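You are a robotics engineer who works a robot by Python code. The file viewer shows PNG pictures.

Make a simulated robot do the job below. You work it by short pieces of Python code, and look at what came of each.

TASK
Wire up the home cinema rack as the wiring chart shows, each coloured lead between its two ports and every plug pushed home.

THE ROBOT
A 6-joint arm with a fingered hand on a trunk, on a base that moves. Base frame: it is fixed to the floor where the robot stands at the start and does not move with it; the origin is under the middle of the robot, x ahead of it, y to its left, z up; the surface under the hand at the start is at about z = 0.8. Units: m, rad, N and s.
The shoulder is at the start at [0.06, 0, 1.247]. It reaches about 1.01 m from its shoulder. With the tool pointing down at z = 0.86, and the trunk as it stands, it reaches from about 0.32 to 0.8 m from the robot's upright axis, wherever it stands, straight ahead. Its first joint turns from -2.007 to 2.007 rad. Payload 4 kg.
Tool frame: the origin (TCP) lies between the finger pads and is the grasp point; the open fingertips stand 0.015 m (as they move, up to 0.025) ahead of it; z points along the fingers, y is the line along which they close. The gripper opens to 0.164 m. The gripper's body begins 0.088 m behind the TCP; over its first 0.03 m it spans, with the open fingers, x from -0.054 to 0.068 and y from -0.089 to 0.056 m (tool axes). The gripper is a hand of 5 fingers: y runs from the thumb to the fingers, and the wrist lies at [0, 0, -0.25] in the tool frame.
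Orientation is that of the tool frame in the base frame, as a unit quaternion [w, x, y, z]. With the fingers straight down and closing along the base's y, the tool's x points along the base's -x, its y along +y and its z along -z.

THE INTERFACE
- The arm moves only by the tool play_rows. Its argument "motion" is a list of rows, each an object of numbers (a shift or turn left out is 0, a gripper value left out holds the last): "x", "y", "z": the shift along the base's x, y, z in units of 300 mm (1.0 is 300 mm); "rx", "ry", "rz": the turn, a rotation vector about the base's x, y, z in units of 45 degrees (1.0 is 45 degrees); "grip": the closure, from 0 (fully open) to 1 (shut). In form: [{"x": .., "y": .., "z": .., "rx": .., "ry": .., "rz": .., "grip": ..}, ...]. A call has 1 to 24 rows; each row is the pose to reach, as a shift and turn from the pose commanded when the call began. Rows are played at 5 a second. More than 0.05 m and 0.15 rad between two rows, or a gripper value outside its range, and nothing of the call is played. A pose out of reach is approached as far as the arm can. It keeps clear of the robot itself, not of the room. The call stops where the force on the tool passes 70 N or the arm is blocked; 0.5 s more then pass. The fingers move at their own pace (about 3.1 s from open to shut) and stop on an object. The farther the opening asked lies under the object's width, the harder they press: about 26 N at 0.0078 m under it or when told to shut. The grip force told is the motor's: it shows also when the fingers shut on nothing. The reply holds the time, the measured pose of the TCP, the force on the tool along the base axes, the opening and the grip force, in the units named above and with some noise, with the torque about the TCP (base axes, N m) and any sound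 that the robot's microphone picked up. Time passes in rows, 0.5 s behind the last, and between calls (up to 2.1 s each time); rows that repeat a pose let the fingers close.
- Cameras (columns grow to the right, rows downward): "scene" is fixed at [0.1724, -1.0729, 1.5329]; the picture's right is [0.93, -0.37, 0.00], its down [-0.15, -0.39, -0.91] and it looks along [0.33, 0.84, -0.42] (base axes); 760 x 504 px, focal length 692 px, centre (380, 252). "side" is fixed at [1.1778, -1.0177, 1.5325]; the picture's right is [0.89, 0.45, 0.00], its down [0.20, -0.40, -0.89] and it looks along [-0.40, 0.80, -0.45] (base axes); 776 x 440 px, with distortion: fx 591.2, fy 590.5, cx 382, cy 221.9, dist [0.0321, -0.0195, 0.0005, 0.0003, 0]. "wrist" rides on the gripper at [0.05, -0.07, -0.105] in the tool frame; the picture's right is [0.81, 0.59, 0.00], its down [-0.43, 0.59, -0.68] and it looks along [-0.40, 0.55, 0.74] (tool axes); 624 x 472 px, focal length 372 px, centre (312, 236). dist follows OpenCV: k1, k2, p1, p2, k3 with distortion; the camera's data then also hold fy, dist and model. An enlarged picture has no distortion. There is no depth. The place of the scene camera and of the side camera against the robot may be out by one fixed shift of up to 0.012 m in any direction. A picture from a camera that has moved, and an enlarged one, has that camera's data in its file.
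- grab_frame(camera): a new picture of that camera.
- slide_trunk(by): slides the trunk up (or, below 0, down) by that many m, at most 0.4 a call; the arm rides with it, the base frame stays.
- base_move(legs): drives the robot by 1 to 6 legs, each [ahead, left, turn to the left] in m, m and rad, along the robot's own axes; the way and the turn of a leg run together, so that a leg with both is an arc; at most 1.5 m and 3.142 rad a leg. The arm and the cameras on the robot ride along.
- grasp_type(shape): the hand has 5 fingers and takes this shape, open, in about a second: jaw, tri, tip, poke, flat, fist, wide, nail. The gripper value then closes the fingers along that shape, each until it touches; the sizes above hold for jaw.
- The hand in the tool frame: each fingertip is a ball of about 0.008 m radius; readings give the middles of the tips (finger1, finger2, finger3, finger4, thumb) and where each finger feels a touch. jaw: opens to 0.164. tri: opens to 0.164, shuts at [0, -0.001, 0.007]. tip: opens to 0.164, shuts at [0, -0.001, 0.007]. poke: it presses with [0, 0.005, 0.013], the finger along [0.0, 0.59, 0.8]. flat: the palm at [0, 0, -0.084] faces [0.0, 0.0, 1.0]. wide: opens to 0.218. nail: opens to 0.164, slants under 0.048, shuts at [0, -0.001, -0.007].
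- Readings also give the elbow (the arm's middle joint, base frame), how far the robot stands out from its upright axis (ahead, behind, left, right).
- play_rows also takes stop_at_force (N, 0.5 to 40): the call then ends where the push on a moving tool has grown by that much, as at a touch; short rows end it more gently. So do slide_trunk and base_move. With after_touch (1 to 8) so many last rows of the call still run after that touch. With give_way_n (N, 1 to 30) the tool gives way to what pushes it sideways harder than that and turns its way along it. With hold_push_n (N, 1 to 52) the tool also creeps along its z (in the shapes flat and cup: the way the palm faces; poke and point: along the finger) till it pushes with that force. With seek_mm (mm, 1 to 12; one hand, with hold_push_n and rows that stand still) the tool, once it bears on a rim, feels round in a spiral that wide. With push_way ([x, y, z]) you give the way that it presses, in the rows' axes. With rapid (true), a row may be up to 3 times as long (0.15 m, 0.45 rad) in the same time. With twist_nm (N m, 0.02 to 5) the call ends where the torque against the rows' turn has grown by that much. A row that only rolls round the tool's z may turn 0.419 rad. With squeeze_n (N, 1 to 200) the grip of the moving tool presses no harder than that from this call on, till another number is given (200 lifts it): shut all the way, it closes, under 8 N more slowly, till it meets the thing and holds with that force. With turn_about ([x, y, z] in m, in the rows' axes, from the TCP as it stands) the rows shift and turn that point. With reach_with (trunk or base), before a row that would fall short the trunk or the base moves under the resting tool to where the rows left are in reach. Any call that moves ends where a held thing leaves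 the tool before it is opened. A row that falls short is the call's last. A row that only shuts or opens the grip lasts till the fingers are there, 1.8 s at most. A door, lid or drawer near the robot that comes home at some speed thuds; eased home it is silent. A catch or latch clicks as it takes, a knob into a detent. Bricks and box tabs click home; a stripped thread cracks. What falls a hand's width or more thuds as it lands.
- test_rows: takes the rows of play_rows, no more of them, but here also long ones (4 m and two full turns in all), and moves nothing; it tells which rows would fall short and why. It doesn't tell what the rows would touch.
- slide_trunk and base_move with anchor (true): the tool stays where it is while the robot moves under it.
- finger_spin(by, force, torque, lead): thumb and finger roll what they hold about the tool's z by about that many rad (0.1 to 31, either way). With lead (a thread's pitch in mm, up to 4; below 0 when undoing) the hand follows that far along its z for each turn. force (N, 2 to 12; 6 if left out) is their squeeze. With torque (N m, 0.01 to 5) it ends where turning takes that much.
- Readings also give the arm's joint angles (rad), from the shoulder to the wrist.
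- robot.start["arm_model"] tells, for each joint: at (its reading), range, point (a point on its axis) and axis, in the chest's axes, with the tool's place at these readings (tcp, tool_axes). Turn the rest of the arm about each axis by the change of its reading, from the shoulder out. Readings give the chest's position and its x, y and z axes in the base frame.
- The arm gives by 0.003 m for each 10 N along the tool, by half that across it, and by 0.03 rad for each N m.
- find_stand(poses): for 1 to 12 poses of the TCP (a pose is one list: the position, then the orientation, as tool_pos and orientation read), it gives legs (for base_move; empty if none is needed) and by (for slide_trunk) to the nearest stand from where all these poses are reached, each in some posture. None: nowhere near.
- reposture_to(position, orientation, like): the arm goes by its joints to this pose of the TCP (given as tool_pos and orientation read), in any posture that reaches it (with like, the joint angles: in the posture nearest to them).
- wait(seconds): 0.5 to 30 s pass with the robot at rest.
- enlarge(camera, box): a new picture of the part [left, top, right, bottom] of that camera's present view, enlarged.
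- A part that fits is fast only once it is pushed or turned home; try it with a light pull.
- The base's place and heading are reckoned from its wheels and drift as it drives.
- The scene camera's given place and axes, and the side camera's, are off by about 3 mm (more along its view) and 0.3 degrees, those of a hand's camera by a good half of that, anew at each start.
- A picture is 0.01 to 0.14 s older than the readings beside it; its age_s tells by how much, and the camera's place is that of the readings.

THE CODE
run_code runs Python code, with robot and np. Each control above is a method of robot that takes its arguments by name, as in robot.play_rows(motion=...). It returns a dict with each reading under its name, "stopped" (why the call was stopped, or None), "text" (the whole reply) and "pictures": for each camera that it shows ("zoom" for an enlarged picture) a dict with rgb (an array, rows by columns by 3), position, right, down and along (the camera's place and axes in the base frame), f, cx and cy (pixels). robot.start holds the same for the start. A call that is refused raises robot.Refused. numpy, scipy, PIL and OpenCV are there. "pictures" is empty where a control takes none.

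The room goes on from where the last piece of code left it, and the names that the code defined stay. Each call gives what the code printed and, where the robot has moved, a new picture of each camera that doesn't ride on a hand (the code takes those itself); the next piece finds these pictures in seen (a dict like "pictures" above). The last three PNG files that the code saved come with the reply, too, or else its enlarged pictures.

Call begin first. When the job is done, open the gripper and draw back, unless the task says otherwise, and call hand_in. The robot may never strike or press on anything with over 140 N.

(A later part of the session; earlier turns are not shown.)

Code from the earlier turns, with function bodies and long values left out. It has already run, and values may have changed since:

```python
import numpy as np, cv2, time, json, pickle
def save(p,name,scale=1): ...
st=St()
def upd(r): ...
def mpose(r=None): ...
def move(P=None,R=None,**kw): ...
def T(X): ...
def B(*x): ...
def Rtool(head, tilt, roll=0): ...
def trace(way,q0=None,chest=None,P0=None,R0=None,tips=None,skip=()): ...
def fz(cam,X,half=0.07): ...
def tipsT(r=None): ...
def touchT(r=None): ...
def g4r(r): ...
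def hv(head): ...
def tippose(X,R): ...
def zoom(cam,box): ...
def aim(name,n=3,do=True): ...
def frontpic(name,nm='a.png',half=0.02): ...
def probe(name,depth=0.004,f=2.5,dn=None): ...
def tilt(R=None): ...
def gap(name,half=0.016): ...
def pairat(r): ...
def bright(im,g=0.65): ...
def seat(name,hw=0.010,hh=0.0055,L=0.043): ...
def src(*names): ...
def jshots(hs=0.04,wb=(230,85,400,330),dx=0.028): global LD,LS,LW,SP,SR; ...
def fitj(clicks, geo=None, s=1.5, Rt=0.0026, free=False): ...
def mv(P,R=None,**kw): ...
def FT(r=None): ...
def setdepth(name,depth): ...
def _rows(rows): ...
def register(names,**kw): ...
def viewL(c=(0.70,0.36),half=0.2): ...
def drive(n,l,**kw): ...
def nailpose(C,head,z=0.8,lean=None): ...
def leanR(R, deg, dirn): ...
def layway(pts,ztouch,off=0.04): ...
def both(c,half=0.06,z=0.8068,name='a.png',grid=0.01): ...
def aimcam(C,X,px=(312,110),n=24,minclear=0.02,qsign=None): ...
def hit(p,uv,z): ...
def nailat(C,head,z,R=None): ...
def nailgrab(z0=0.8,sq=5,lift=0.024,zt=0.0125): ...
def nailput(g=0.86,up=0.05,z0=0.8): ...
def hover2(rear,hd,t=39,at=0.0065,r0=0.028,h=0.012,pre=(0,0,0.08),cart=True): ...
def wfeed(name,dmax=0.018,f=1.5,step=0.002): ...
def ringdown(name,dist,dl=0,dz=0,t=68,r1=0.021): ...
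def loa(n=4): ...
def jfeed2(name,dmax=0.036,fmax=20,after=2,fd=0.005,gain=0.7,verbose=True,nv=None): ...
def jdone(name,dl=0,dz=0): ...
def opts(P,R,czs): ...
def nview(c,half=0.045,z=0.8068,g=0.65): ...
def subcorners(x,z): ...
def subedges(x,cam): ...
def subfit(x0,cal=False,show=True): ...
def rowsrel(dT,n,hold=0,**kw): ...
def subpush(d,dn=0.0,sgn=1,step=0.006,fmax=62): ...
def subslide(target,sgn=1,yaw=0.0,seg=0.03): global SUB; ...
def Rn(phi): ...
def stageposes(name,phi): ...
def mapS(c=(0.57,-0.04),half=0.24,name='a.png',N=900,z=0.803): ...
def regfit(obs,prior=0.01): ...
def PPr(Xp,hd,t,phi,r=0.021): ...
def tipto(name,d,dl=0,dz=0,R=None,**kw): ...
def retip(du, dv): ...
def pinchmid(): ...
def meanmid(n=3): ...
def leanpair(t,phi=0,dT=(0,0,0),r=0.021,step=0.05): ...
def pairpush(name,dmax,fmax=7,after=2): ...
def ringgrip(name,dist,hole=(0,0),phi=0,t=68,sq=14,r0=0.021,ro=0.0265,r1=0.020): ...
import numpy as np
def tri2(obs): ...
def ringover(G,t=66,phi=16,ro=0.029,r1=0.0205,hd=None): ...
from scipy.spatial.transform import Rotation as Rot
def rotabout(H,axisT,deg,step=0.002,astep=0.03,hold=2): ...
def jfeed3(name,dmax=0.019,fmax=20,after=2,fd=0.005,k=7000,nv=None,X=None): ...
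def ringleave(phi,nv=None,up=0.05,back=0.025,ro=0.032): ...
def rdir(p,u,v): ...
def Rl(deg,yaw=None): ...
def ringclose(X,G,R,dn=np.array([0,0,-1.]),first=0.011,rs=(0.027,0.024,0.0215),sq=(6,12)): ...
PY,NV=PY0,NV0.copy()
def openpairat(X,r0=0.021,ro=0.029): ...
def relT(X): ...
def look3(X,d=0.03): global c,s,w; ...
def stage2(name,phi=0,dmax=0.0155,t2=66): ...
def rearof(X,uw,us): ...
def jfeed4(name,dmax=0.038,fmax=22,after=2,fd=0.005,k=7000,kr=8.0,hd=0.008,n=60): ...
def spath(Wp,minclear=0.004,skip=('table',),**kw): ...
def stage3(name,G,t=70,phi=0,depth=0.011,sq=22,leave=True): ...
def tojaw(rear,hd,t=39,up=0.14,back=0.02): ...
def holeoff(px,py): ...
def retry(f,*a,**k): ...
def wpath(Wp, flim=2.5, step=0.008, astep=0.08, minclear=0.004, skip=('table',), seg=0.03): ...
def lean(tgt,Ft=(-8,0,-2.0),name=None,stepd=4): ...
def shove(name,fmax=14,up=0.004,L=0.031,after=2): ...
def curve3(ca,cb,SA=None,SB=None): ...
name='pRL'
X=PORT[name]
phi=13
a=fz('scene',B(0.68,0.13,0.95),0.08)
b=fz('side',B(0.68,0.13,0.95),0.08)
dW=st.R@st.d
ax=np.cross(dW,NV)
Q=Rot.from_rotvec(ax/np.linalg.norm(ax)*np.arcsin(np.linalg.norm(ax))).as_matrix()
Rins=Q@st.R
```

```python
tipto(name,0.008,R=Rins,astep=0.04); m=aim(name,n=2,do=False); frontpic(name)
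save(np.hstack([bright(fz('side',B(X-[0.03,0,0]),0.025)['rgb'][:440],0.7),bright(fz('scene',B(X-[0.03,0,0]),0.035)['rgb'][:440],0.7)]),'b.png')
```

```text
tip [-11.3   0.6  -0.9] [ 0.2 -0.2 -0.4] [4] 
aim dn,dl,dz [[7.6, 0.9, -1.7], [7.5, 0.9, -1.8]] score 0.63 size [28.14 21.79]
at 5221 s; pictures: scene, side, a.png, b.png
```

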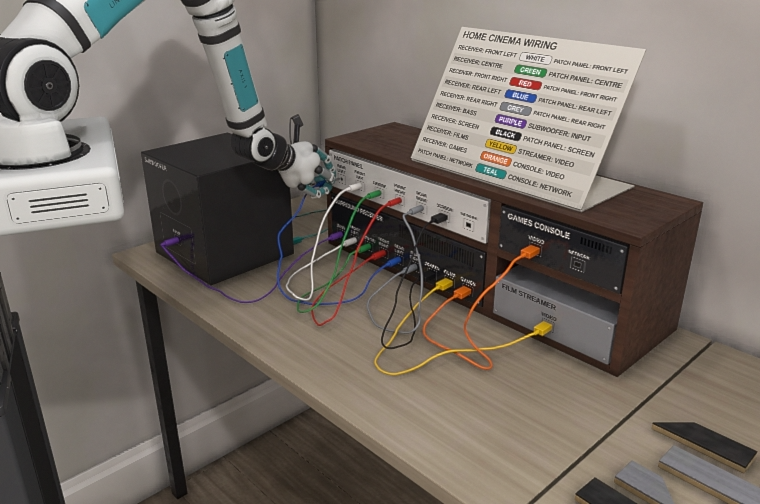

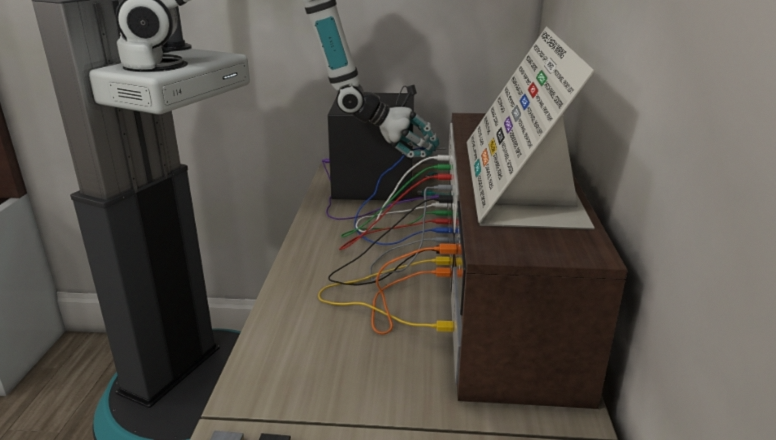

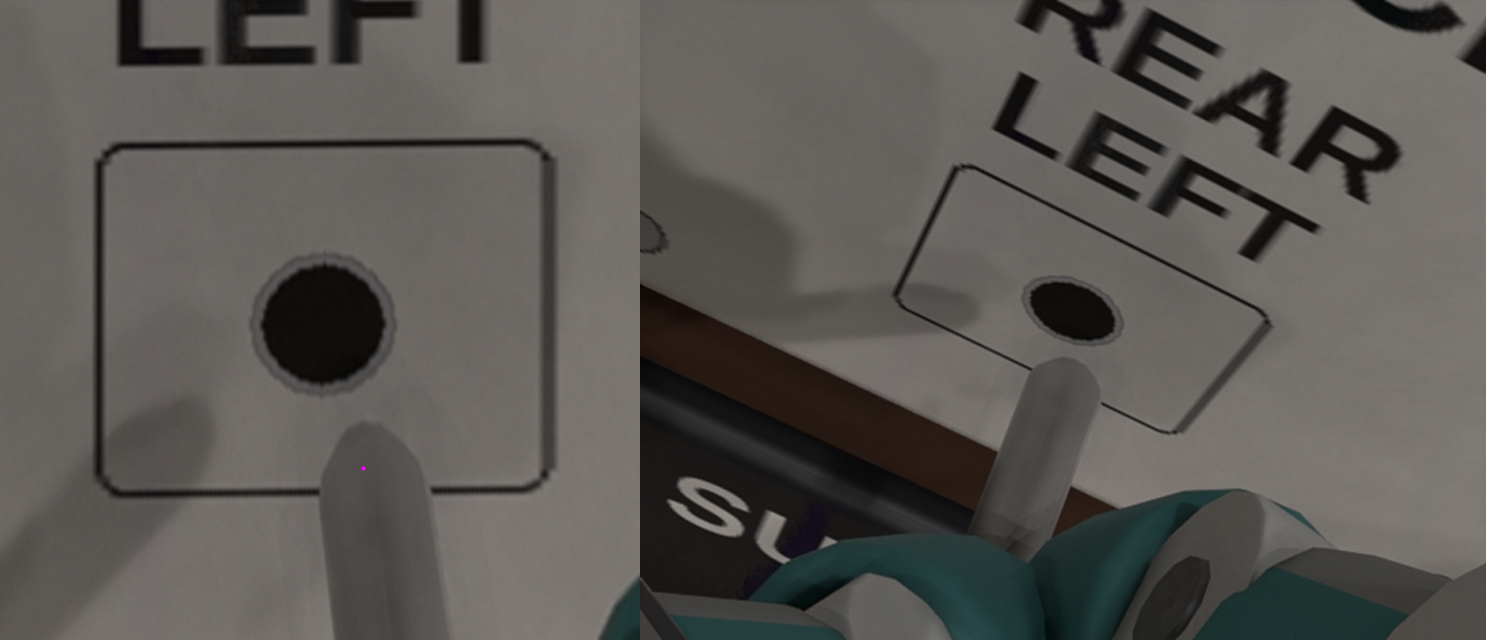

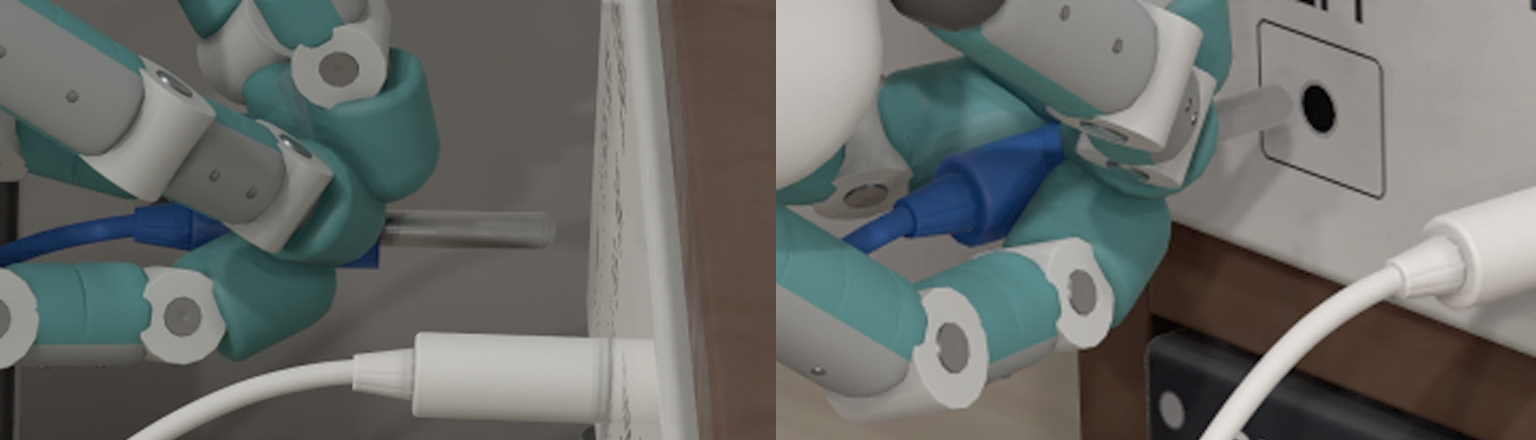

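```python
o=holeoff(324,323)
move(st.P+B(0,(o[0]+m[1])/2+0.0003,(o[1]+m[2])/2),hold=2,quiet=True)
ok=probe(name,0.005,f=1.3)
st.f0=np.array(st.r['fingertips'])
if ok: jfeed4(name,dmax=0.019,fmax=11,fd=0.004)
print(relT(X)); look3(X,0.025)
```

```text
hole off [ 0.9 -2.1] dn 7.5
-3.0 [-0.  -0.1 -0.4] [] | -2.0 [ 0.1  0.4 -0.2] [] | -1.0 [-0.1  0.  -0.2] [] | -0.0 [ 0.1  0.2 -0.2] [] | 1.0 [-0.2 -0.  -0.4] [] | 2.0 [-0.6  0.3 -0.4] [] | 3.0 [-0.2 -0.5 -0.2] [] | 4.0 [-0.  -0.3 -0.7] [] | 3.9 [ 0.7 -0.2 -0.2] ['stopped in row 3: the held thing left the tool; the commanded pose is now the measured one'] | free
3.8 [0.1, -0.1, -0.2] [-0.05, -0.02] | 5.8 [0.3, -0.0, 0.1] [-0.0, -0.01] | 5.4 [-0.9, -0.4, -0.1] [-0.01, 0.02] | 6.4 [-3.1, -0.1, 0.8] [0.05, 0.01] | 6.6 [-2.6, -1.1, 0.6] [0.0, 0.07] | 8.6 [-3.1, -0.5, 1.5] [0.04, -0.0] | 9.0 [-4.0, -1.2, 1.8] [0.02, 0.06] limit fdev 7.3 tilt 58.6
{3: [-28.0, -9.1, 2.6], 4: [-29.3, 5.7, 5.2]}
at 5237 s; pictures: scene, side, a.png, b.png
```

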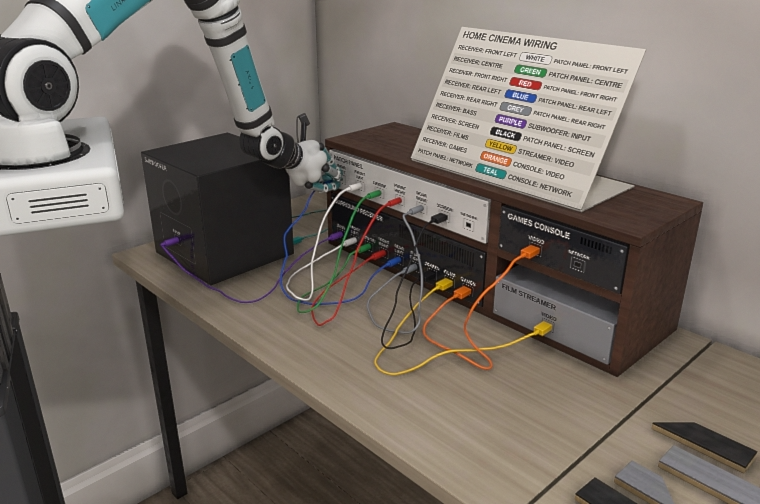

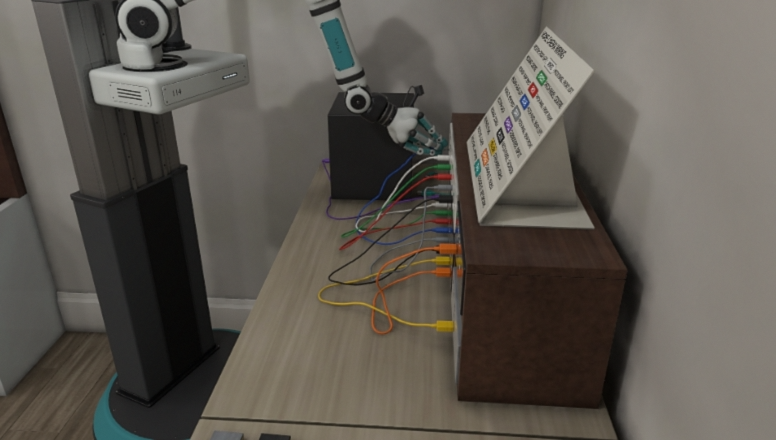

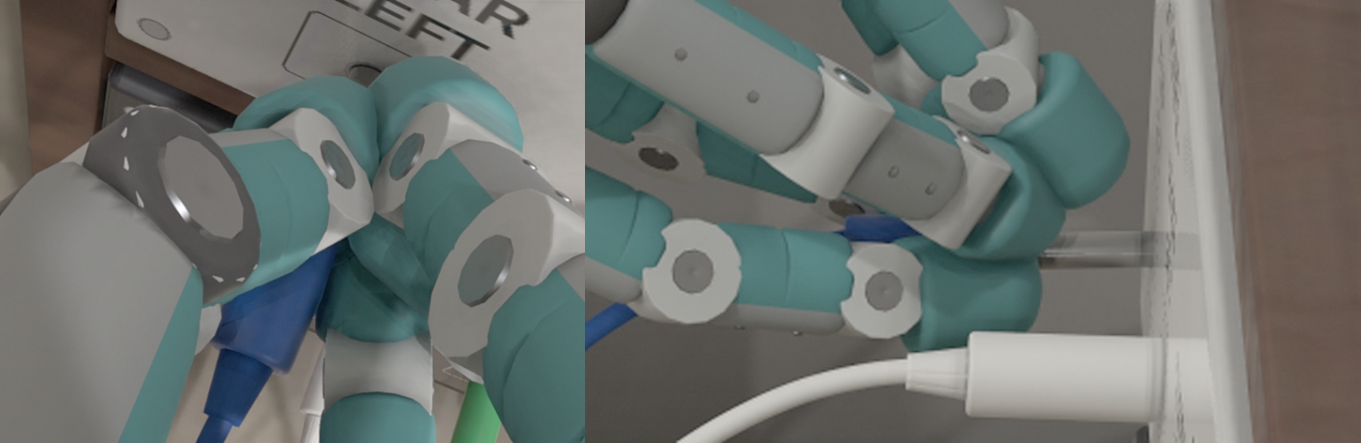

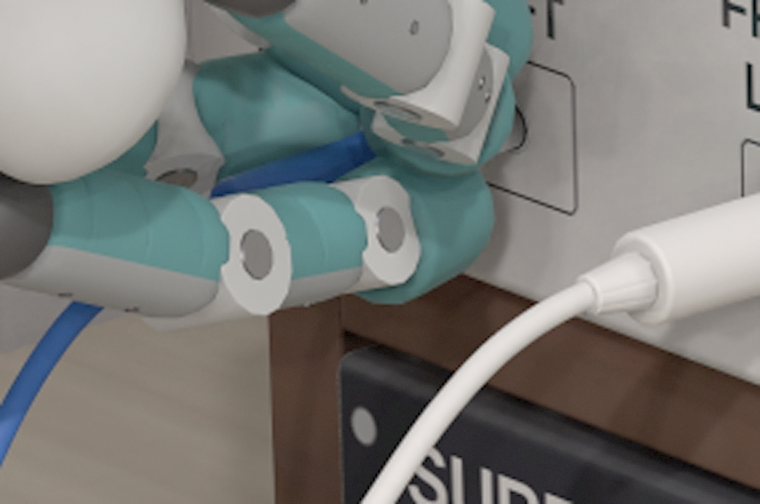

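```python
print(((tipsT()-X)*1000).round(1).tolist(),st.r['opening'],st.r['grip_force'],FT().round(1))
Cc=T(st.P+st.R@pairat(0.021))-X; print('pair at r=.021 would be',(Cc*1000).round(1), 'axis of R z',T(st.R[:,2]).round(3))
Pm,Rm=mpose(); print((T(Pm-st.P)*1000).round(1))
```

```text
[[-18.2, -7.5, 18.7], [-28.5, -9.3, 11.9], [-28.7, -12.0, -1.6], [-32.5, 9.6, 8.0], [-24.5, 1.5, 14.9]] 0.0001 12.2 [-4.  -1.2  1.8]
pair at r=.021 would be [-34.4  -0.8  -0.5] axis of R z [ 0.844  0.127 -0.52 ]
[-1.7  0.3 -0. ]
at 5237 s; pictures: none, as the robot has not moved
```

```python
move(st.P+B(-0.001,0,-0.001),hold=2,quiet=True); print(FT().round(1),relT(X))
for r_ in (0.013,0.017,0.021):
    r=upd(robot.play_rows(motion=[{'grip':g4r(r_)}]*3,squeeze_n=200 if r_>0.015 else 12)); print(r['opening'],FT().round(1),relT(X),r['stopped'])
print(((tipsT()-X)*1000).round(1).tolist())
look3(X,0.03)
```

```text
[0.9 0.5 2.4] {}
0.0096 [ 1.1 -1.2  2. ] {3: [-32.2, -6.7, -0.8], 4: [-31.9, 6.4, 6.0]} None
0.017 [ 3.5 -1.2  2.7] {3: [-31.2, -6.7, -2.0], 4: [-30.7, 5.8, 0.3]} None
0.0267 [ 2.9 -2.   4.4] {3: [-31.4, -6.3, -2.8], 4: [-31.2, 5.6, -0.5]} None
[[-13.9, -7.7, 33.8], [-20.0, -25.3, 17.5], [-33.7, -13.2, -1.2], [-33.9, 9.7, 3.8], [-20.5, 14.4, 25.9]]
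at 5243 s; pictures: scene, side, a.png, b.png
```

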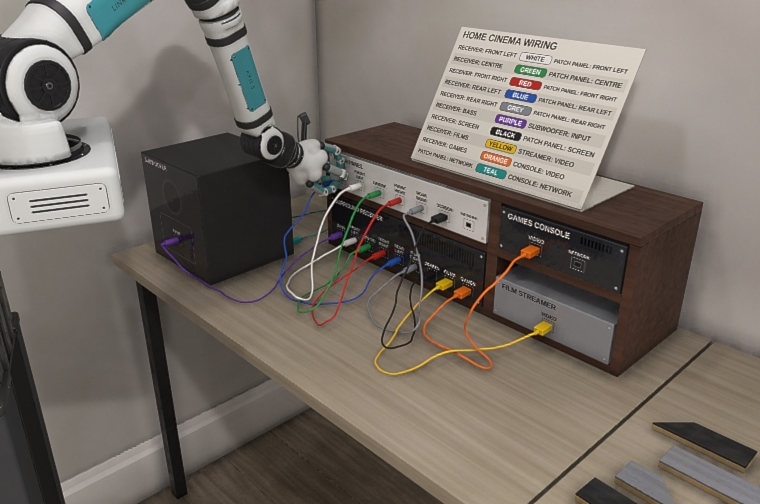

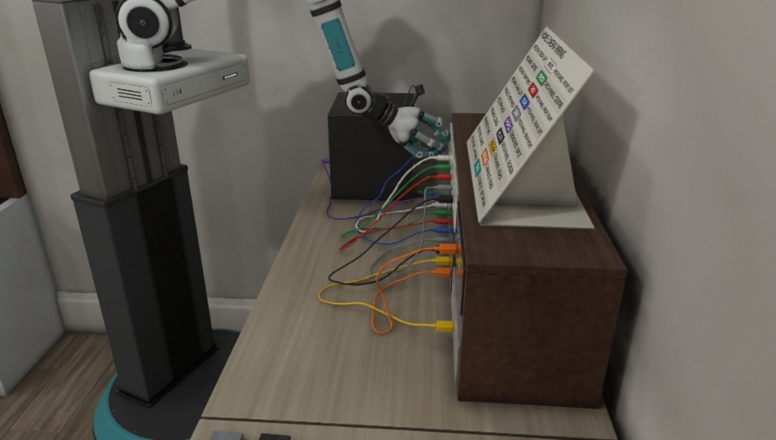

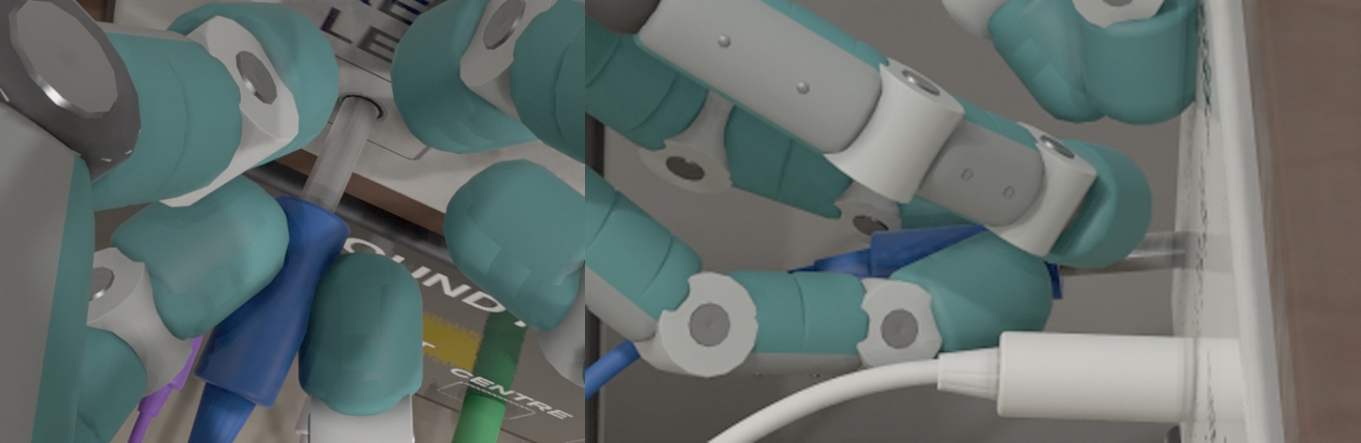

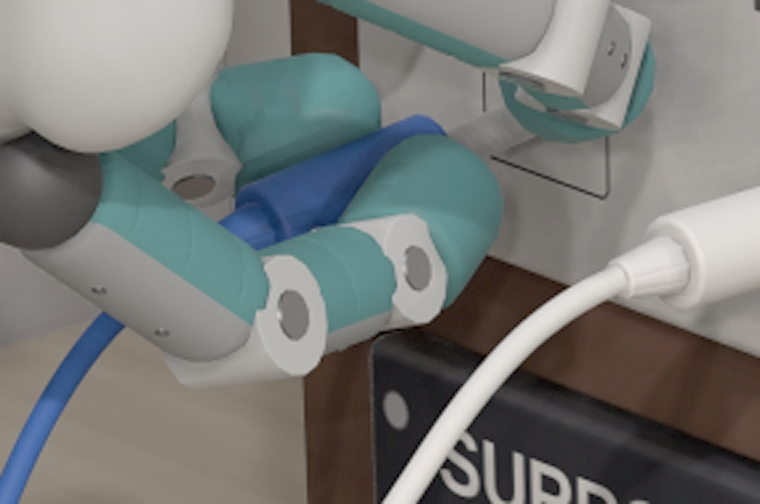

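```python
def meanF(s=0.6): return T(upd(robot.wait(seconds=s))['mean force'])
def null2(fx,tol=0.45,n=5,k=2500,off=np.array([0,0,-0.25])):
    for i in range(n):
        F=meanF()-off; e=F-[fx if fx is not None else F[0],0,0]
        if np.abs(e[1:]).max()<tol and abs(e[0])<0.9: break
        move(st.P+B(np.clip(e/np.array([1800,k,k]),-0.0012,0.0012)),hold=1,quiet=True)
    return F
print(null2(-0.5).round(1),relT(X))
leanpair(72,phi); print(null2(-1.0).round(1),relT(X))
o=[]
for i in range(14):
    move(st.P+NV*0.0008,hold=1,quiet=True); F=null2(None,n=3); t_=relT(X); d=np.mean([t_[k][0] for k in (3,4)]) if 3 in t_ and 4 in t_ else None
    o.append('%s %s %s'%(d,F.round(1).tolist(),list(t_)))
    if d is None or len(t_)>2 or F[0]<-6.5 or d>-25.5: break
print(' | '.join(o)); print(((tipsT()-X)*1000).round(1).tolist()); look3(X,0.03)
```

```text
[-0.5  1.3  2.5] {3: [-31.3, -7.1, 2.1], 4: [-31.9, 4.6, 3.5]}
0.37 {'sub': (0.019, 'palm'), 'rack': (0.006, 'tip'), 'pl_pFL': (0.017, 'knuckle')}
72 [-0.5 -0.8  0.8] {3: [0.7343, 0.1285, 0.9892], 4: [0.7348, 0.1407, 0.9928]} None
[-0.3  0.   0.1] {}
None [0.0, 0.1, -0.0] []
[[-19.3, -9.5, 40.1], [-22.5, -26.8, 22.8], [-30.4, -14.4, 1.6], [-29.5, 10.5, 7.4], [-22.6, 12.9, 31.0]]
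at 5259 s; pictures: scene, side, a.png, b.png
```

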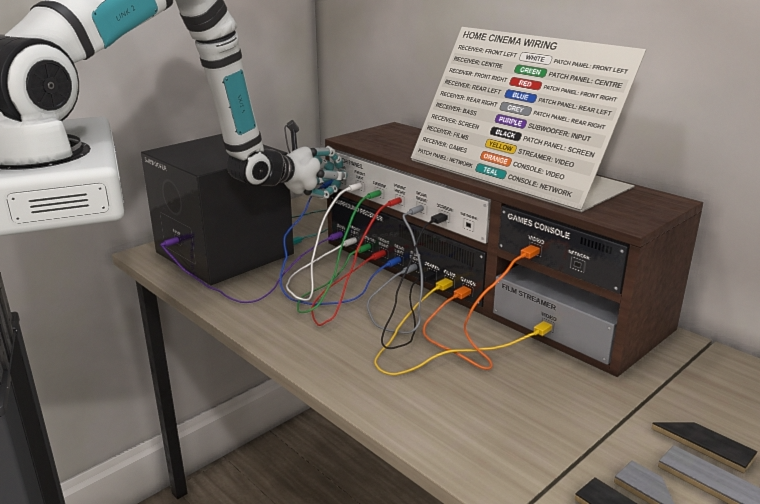

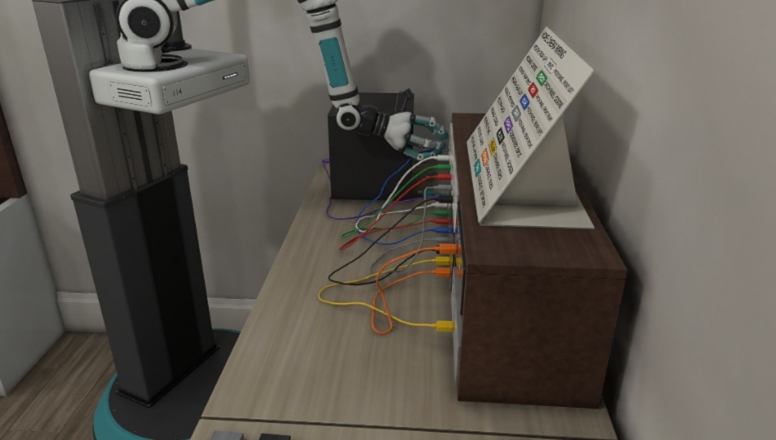

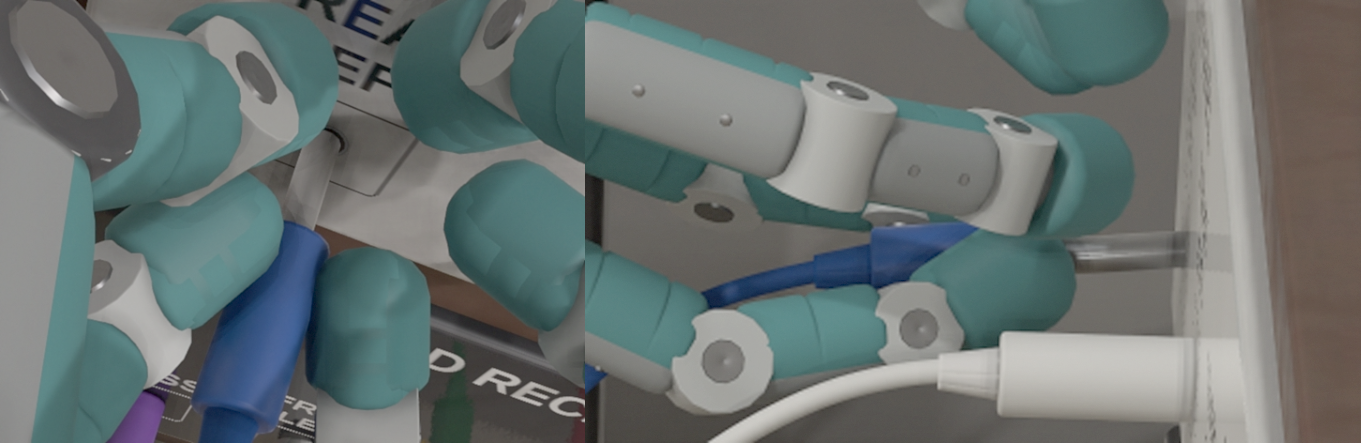

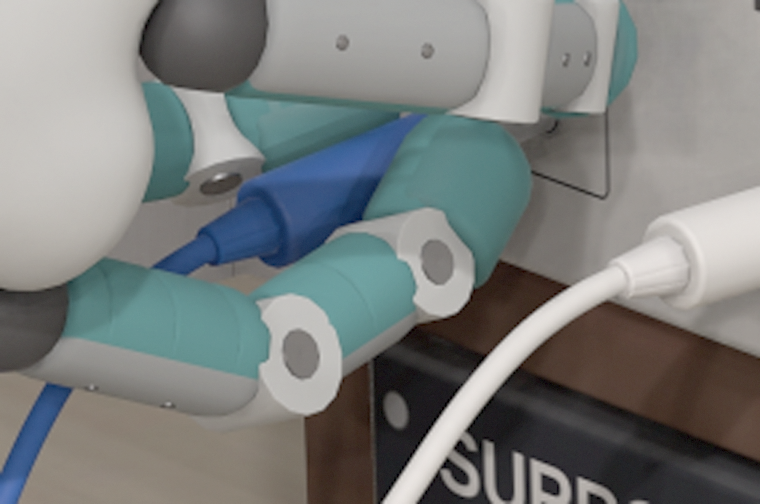

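```python
openpairat(X); 
mv(st.P-NV*0.011,step=0.003,hold=2); print(FT().round(1),relT(X))
def sidepic(): return bright(fz('side',B(X-[0.035,0,0.005]),0.025)['rgb'][:440,60:720],0.65)
ims=[sidepic()]
look3(X,0.03)
dn=Rn(phi)@np.array([0,0,-1.])
```

```text
[0.2 0.3 0.6] [] |  [-0.2 -0.  -0.6] [] |  [ 0.6 -0.3 -0.5] [] | [[-13.5, -12.2, 53.0], [-20.1, -36.6, 30.0], [-29.3, -17.8, 2.2], [-30.1, 14.4, 9.4], [-20.0, 17.9, 41.1]]
[-0.3  0.3  0. ] {}
at 5263 s; pictures: scene, side, a.png, b.png
```

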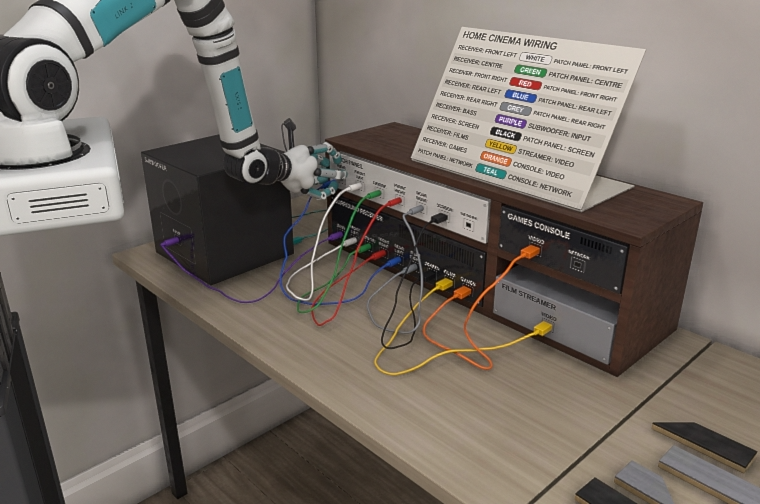

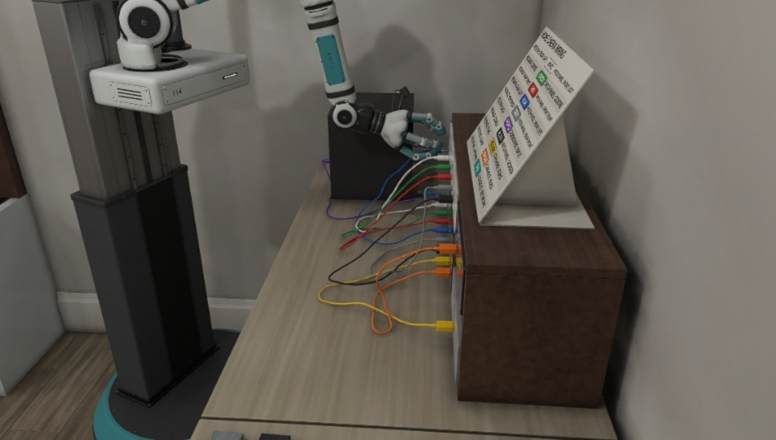

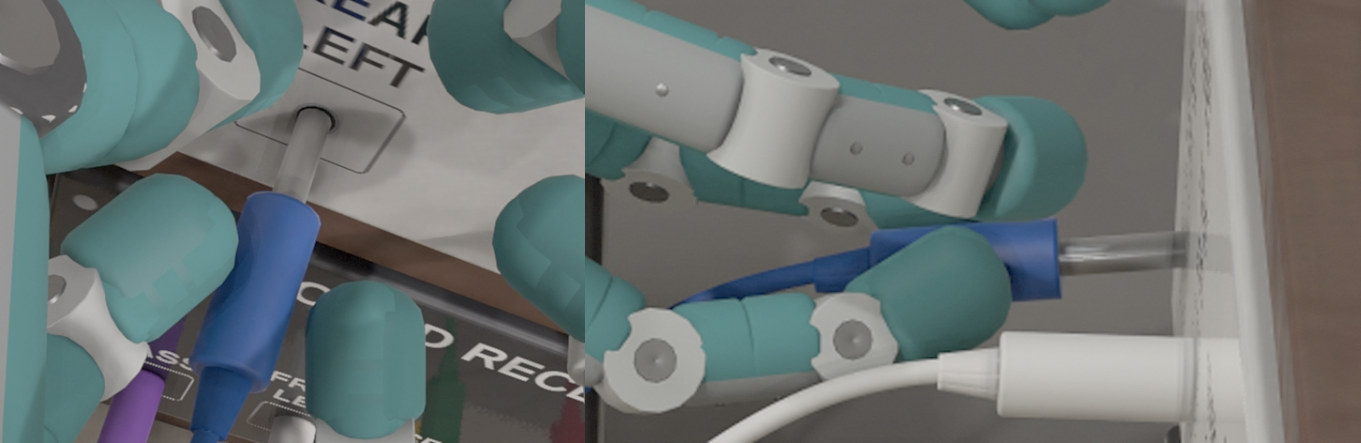

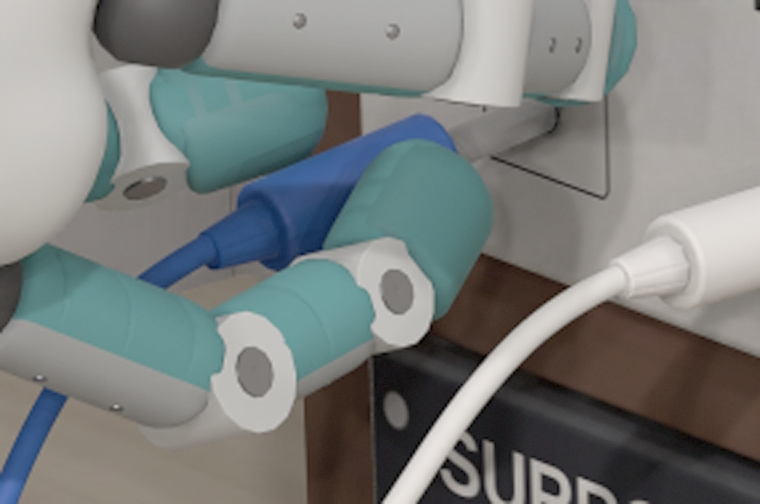

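```python
Xr=rearof(X,(228,378),(872,268)); Xf_=rearof(X,(281,213),(1059,259))
G=(0.55*Xr+0.45*Xf_); print(G*1000); G=np.array([-0.038,G[1],G[2]])
R=Rn(phi)@Rtool(PY,73,-72); P=B(X+G)-R@np.array([0,0,0.006]); print((T(P-st.P)*1000).round(1))
ims=[]; P0=st.P.copy()
for fr in (0.35,0.7):
    mv(P0+(P-P0)*fr,R,step=0.003,astep=0.04,hold=0); ims.append(sidepic()); print(FT().round(1),relT(X))
upd(robot.play_rows(motion=[{'grip':g4r(0.025)}]*2)); mv(P,R,step=0.003,hold=1); ims.append(sidepic()); print(FT().round(1),relT(X))
ims.append(cv2.resize(bright(zoom('wrist',[170,130,400,304])['rgb'],0.6),(660,440)))
save(np.vstack([np.hstack(ims[:2]),np.hstack(ims[2:])]),'a.png'); print(((tipsT()-X)*1000).round(1).tolist())
```

```text
rear [-53.4   1.5  -6.3]
rear [-21.1   1.   -3.5]
[-38.8727   1.2844  -5.0165]
[ -3.8   8.  -33.1]
[-0.7  0.8 -0.4] {}
[-0.2 -0.9  0.6] {}
[ 0.1 -0.2 -0.3] {}
[[-30.3, -5.0, 17.4], [-35.0, -23.8, -4.1], [-42.8, -9.0, -27.8], [-42.9, 19.2, -22.0], [-34.6, 21.9, 6.4]]
at 5267 s; pictures: scene, side, a.png
```

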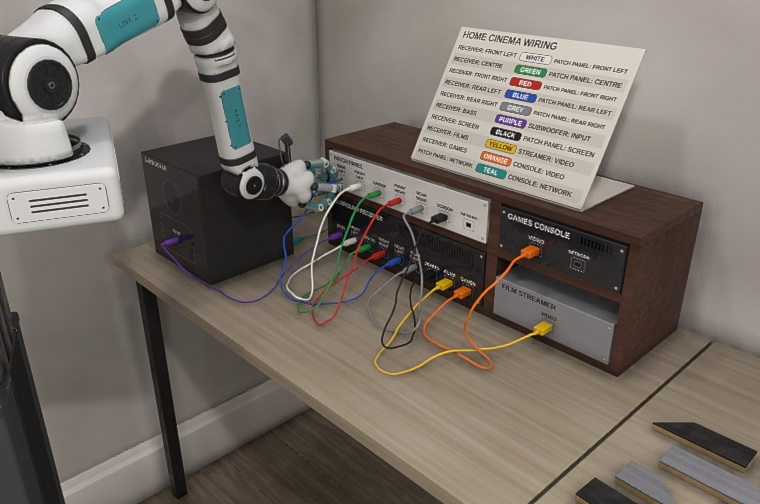

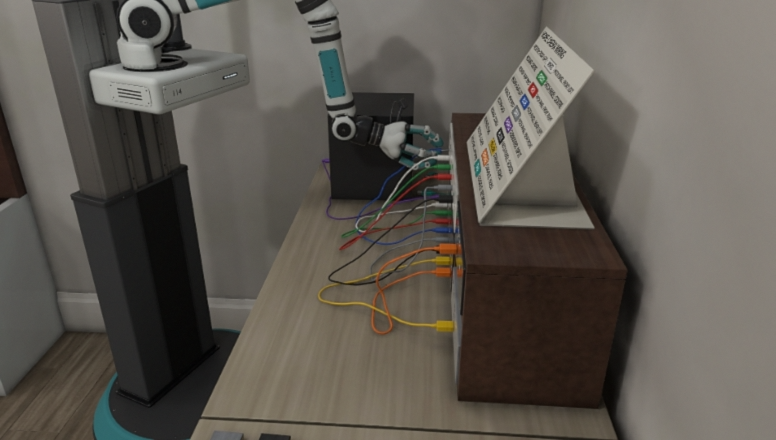

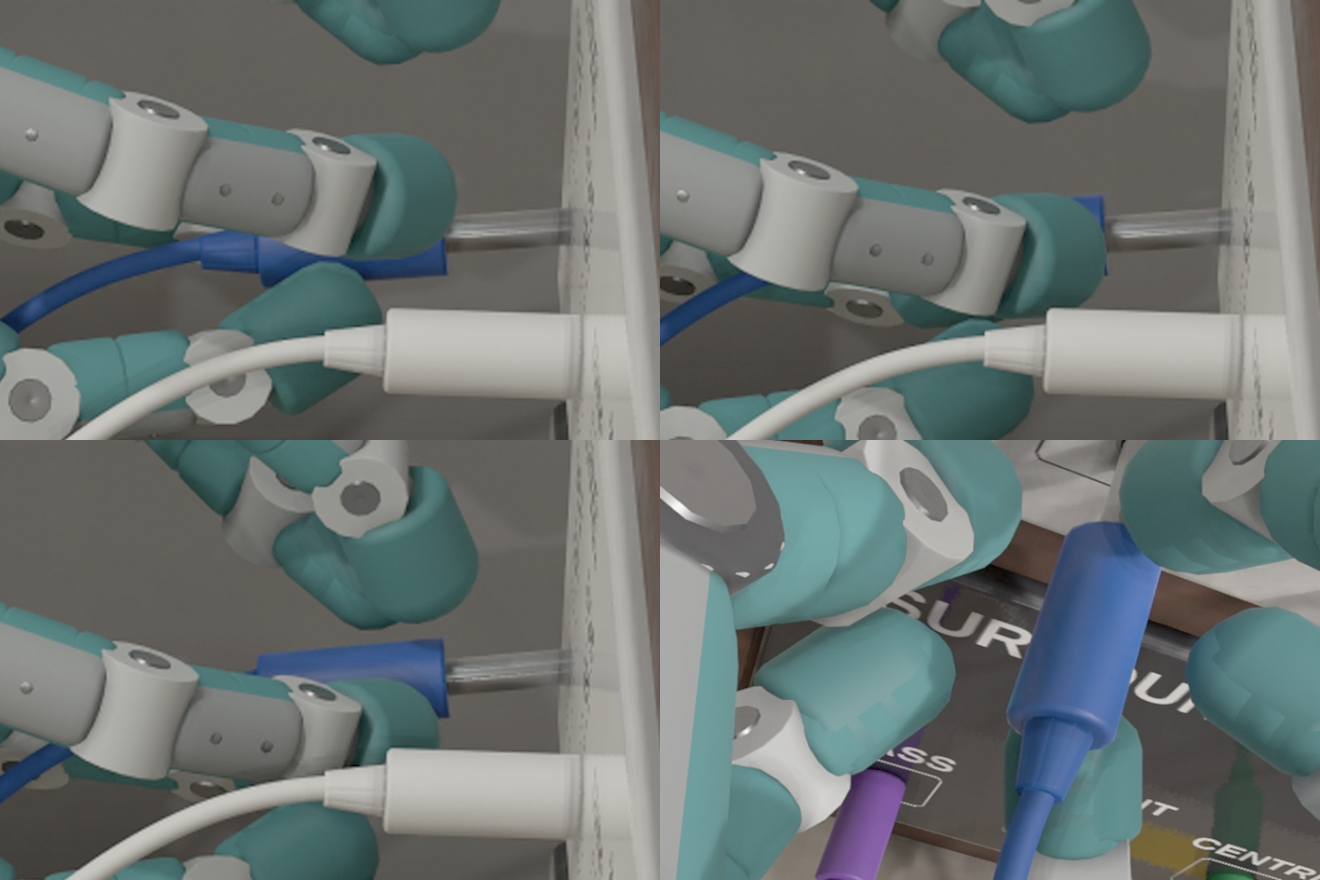

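```python
upd(robot.play_rows(motion=[{'grip':g4r(0.021)}]*2))
for q in (6,12):
    r=upd(robot.play_rows(motion=[{'grip':1.0}]*4,squeeze_n=q)); print(r['opening'],r['grip_force'],FT().round(1),relT(X))
if len(touchT())>=4:
    r=upd(robot.play_rows(motion=[{'grip':1.0}]*3,squeeze_n=22)); st.f0=np.array(st.r['fingertips']); setdepth(name,0.009)
    ok=jfeed4(name); print(relT(X))
look3(X,0.02)
```

```text
0.0093 6.1 [ 0.  -0.1  1.2] {1: [-33.3, -0.0, 3.0], 2: [-35.4, -6.6, -4.5], 3: [-41.6, -3.0, -11.6], 4: [-40.4, 6.0, -9.0], 5: [-36.5, 6.7, -1.1]}
0.0094 11.7 [ 1.  -0.3  2.4] {1: [-32.6, -3.0, 3.3], 2: [-35.4, -8.4, -5.3], 3: [-41.2, -4.4, -11.6], 4: [-39.7, 3.3, -9.3], 5: [-35.5, 4.6, -1.5]}
9.0 [0.1, -0.8, 3.6] [0.05, 0.04] | 8.9 [0.4, -0.5, 3.4] [0.08, 0.02] | 9.4 [0.5, -1.2, 1.7] [-0.01, 0.03] | 9.7 [-1.0, -0.8, 1.9] [0.02, 0.02] | 9.9 [-1.3, -1.0, 2.1] [-0.0, -0.02] | 11.4 [-1.6, -1.6, 1.8] [0.01, 0.03] | 11.7 [-2.1, -2.1, 2.4] [0.08, -0.01] | 12.6 [-3.2, -0.9, 1.4] [0.08, 0.05] | 14.2 [-3.3, -0.5, 0.8] [-0.01, 0.03] | 14.5 [-3.9, -0.8, 0.8] [0.0, 0.01] | 15.1 [-4.9, -1.0, 1.1] [-0.0, 0.03] | 15.3 [-5.2, -1.2, 1.9] [-0.0, 0.01] | 18.0 [-3.5, -0.6, 0.5] [-0.06, -0.02] | 19.0 [-2.9, -0.4, 1.9] [0.03, -0.02] | 19.0 [-3.1, -0.9, 1.3] [0.0, -0.01] | 19.4 [-4.1, -0.0, 1.6] [-0.04, -0.01] | 21.8 [-5.5, -1.0, 1.2] [0.01, -0.01] | 22.0 [-6.3, -1.6, 2.2] [0.02, 0.01] | 22.1 [-7.3, -0.8, 1.4] [-0.02, -0.01] | 22.5 [-8.1, -1.4, 1.4] [-0.05, 0.02] | 21.9 [-9.0, -0.9, 2.2] [-0.02, -0.0] | 22.2 [-10.4, -1.1, 1.7] [0.01, -0.02] | 22.3 [-11.8, -0.7, 1.2] [-0.04, -0.03] | 25.3 [-9.6, -1.4, 1.0] [0.01, 0.07] | 26.1 [-9.2, -1.2, 0.7] [-0.04, 0.0] | 28.5 [-9.2, -1.8, 0.6] [-0.05, 0.02] | 29.6 [-9.5, -1.3, 0.5] [-0.06, 0.03] | 29.1 [-9.2, -0.6, 0.9] [0.01, -0.02] | 31.0 [-9.2, -1.0, 0.7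] [-0.02, 0.02] | 31.9 [-9.1, -1.7, 0.5] [-0.06, 0.01]['heard: snap'] | 32.6 [-9.0, -0.9, 2.0] [-0.0, 0.02] | 33.2 [-9.3, -0.8, 1.0] [0.01, -0.01] snap tilt 73.1
{1: [-10.8, -3.2, 6.9], 2: [-14.4, -7.7, -1.4], 3: [-18.0, -2.6, -6.4], 4: [-18.6, 3.5, -5.8], 5: [-15.0, 4.9, 2.1]}
at 5297 s; pictures: scene, side, a.png, b.png
```

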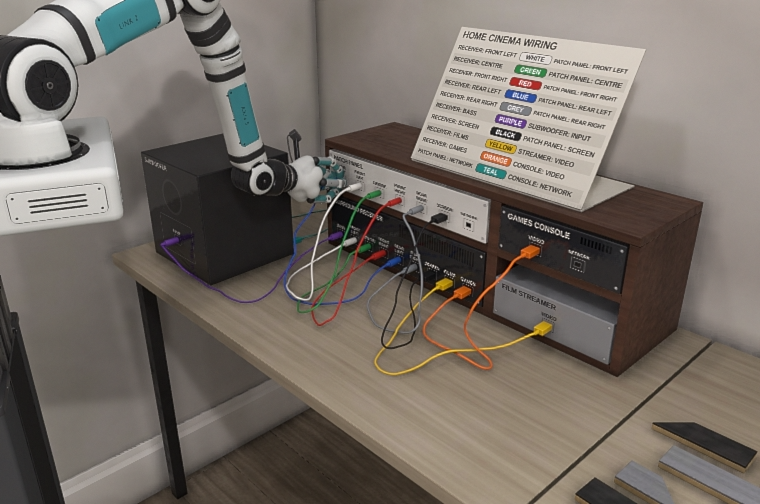

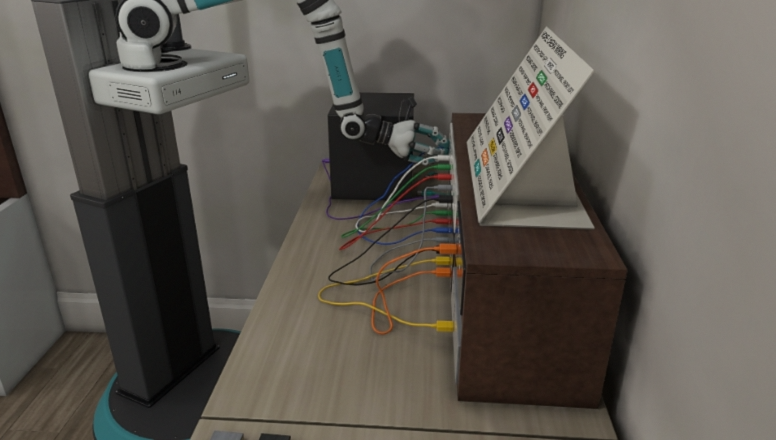

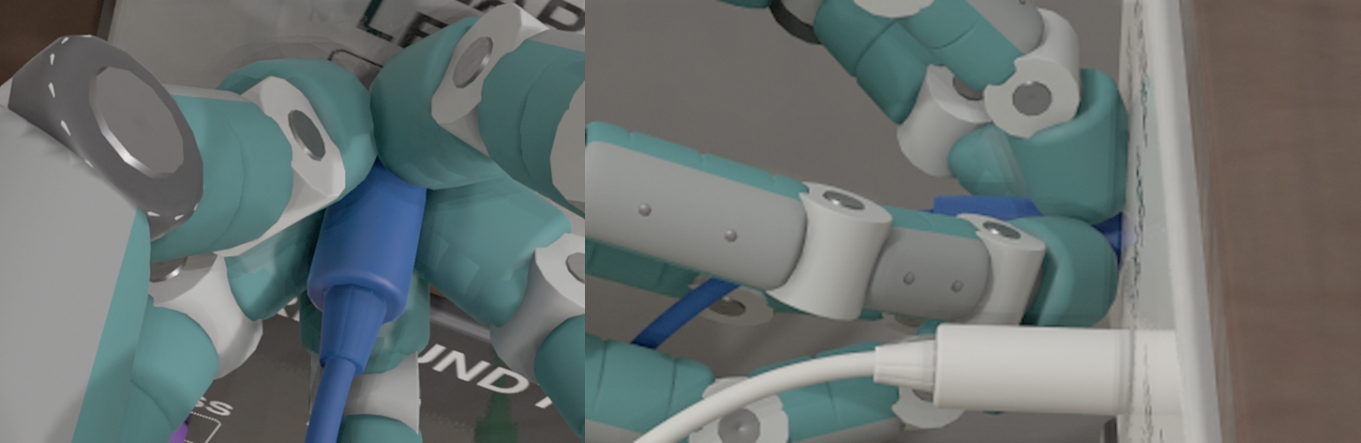

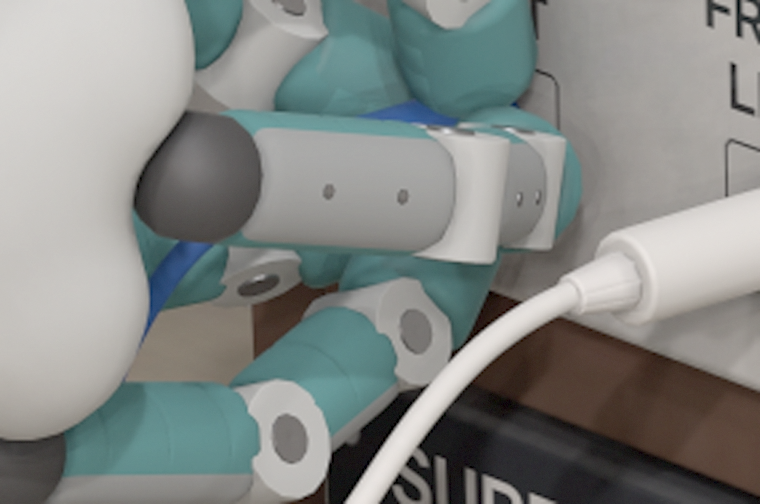

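```python
ringleave(phi,ro=0.030); seat(name,0.007,0.007)
wpath([(st.P+B(-0.02,-0.01,0.04),st.R),(B(0.62,0.07,1.16),Rtool(0,55,-72))],step=0.012,seg=0.05)
ims=[bright(gap(k,0.024),0.7)[40:400,180:640] for k in ('pRL','pFL','pC','rRL','rFR','rBASS')]
save(np.vstack([np.hstack(ims[:3]),np.hstack(ims[3:])]),'a.png'); mapS((0.56,0.1),0.24,'b.png')
```

```text
unloaded [-0.7 -2.  -2.6]
[-0.8 -1.3 -1.1] [1]
[-0.3 -0.  -0. ] []
[-0.1 -0.1 -0.5] []
[ 0.  -0.1  0. ] []
[0.5 0.4 0.6] []
[-0.4  0.5  0.3] []
[-1.2 -0.4  0.7] [] | [ 0.3  0.2 -0.2] [] |
at 5316 s; pictures: scene, side, a.png, b.png
```

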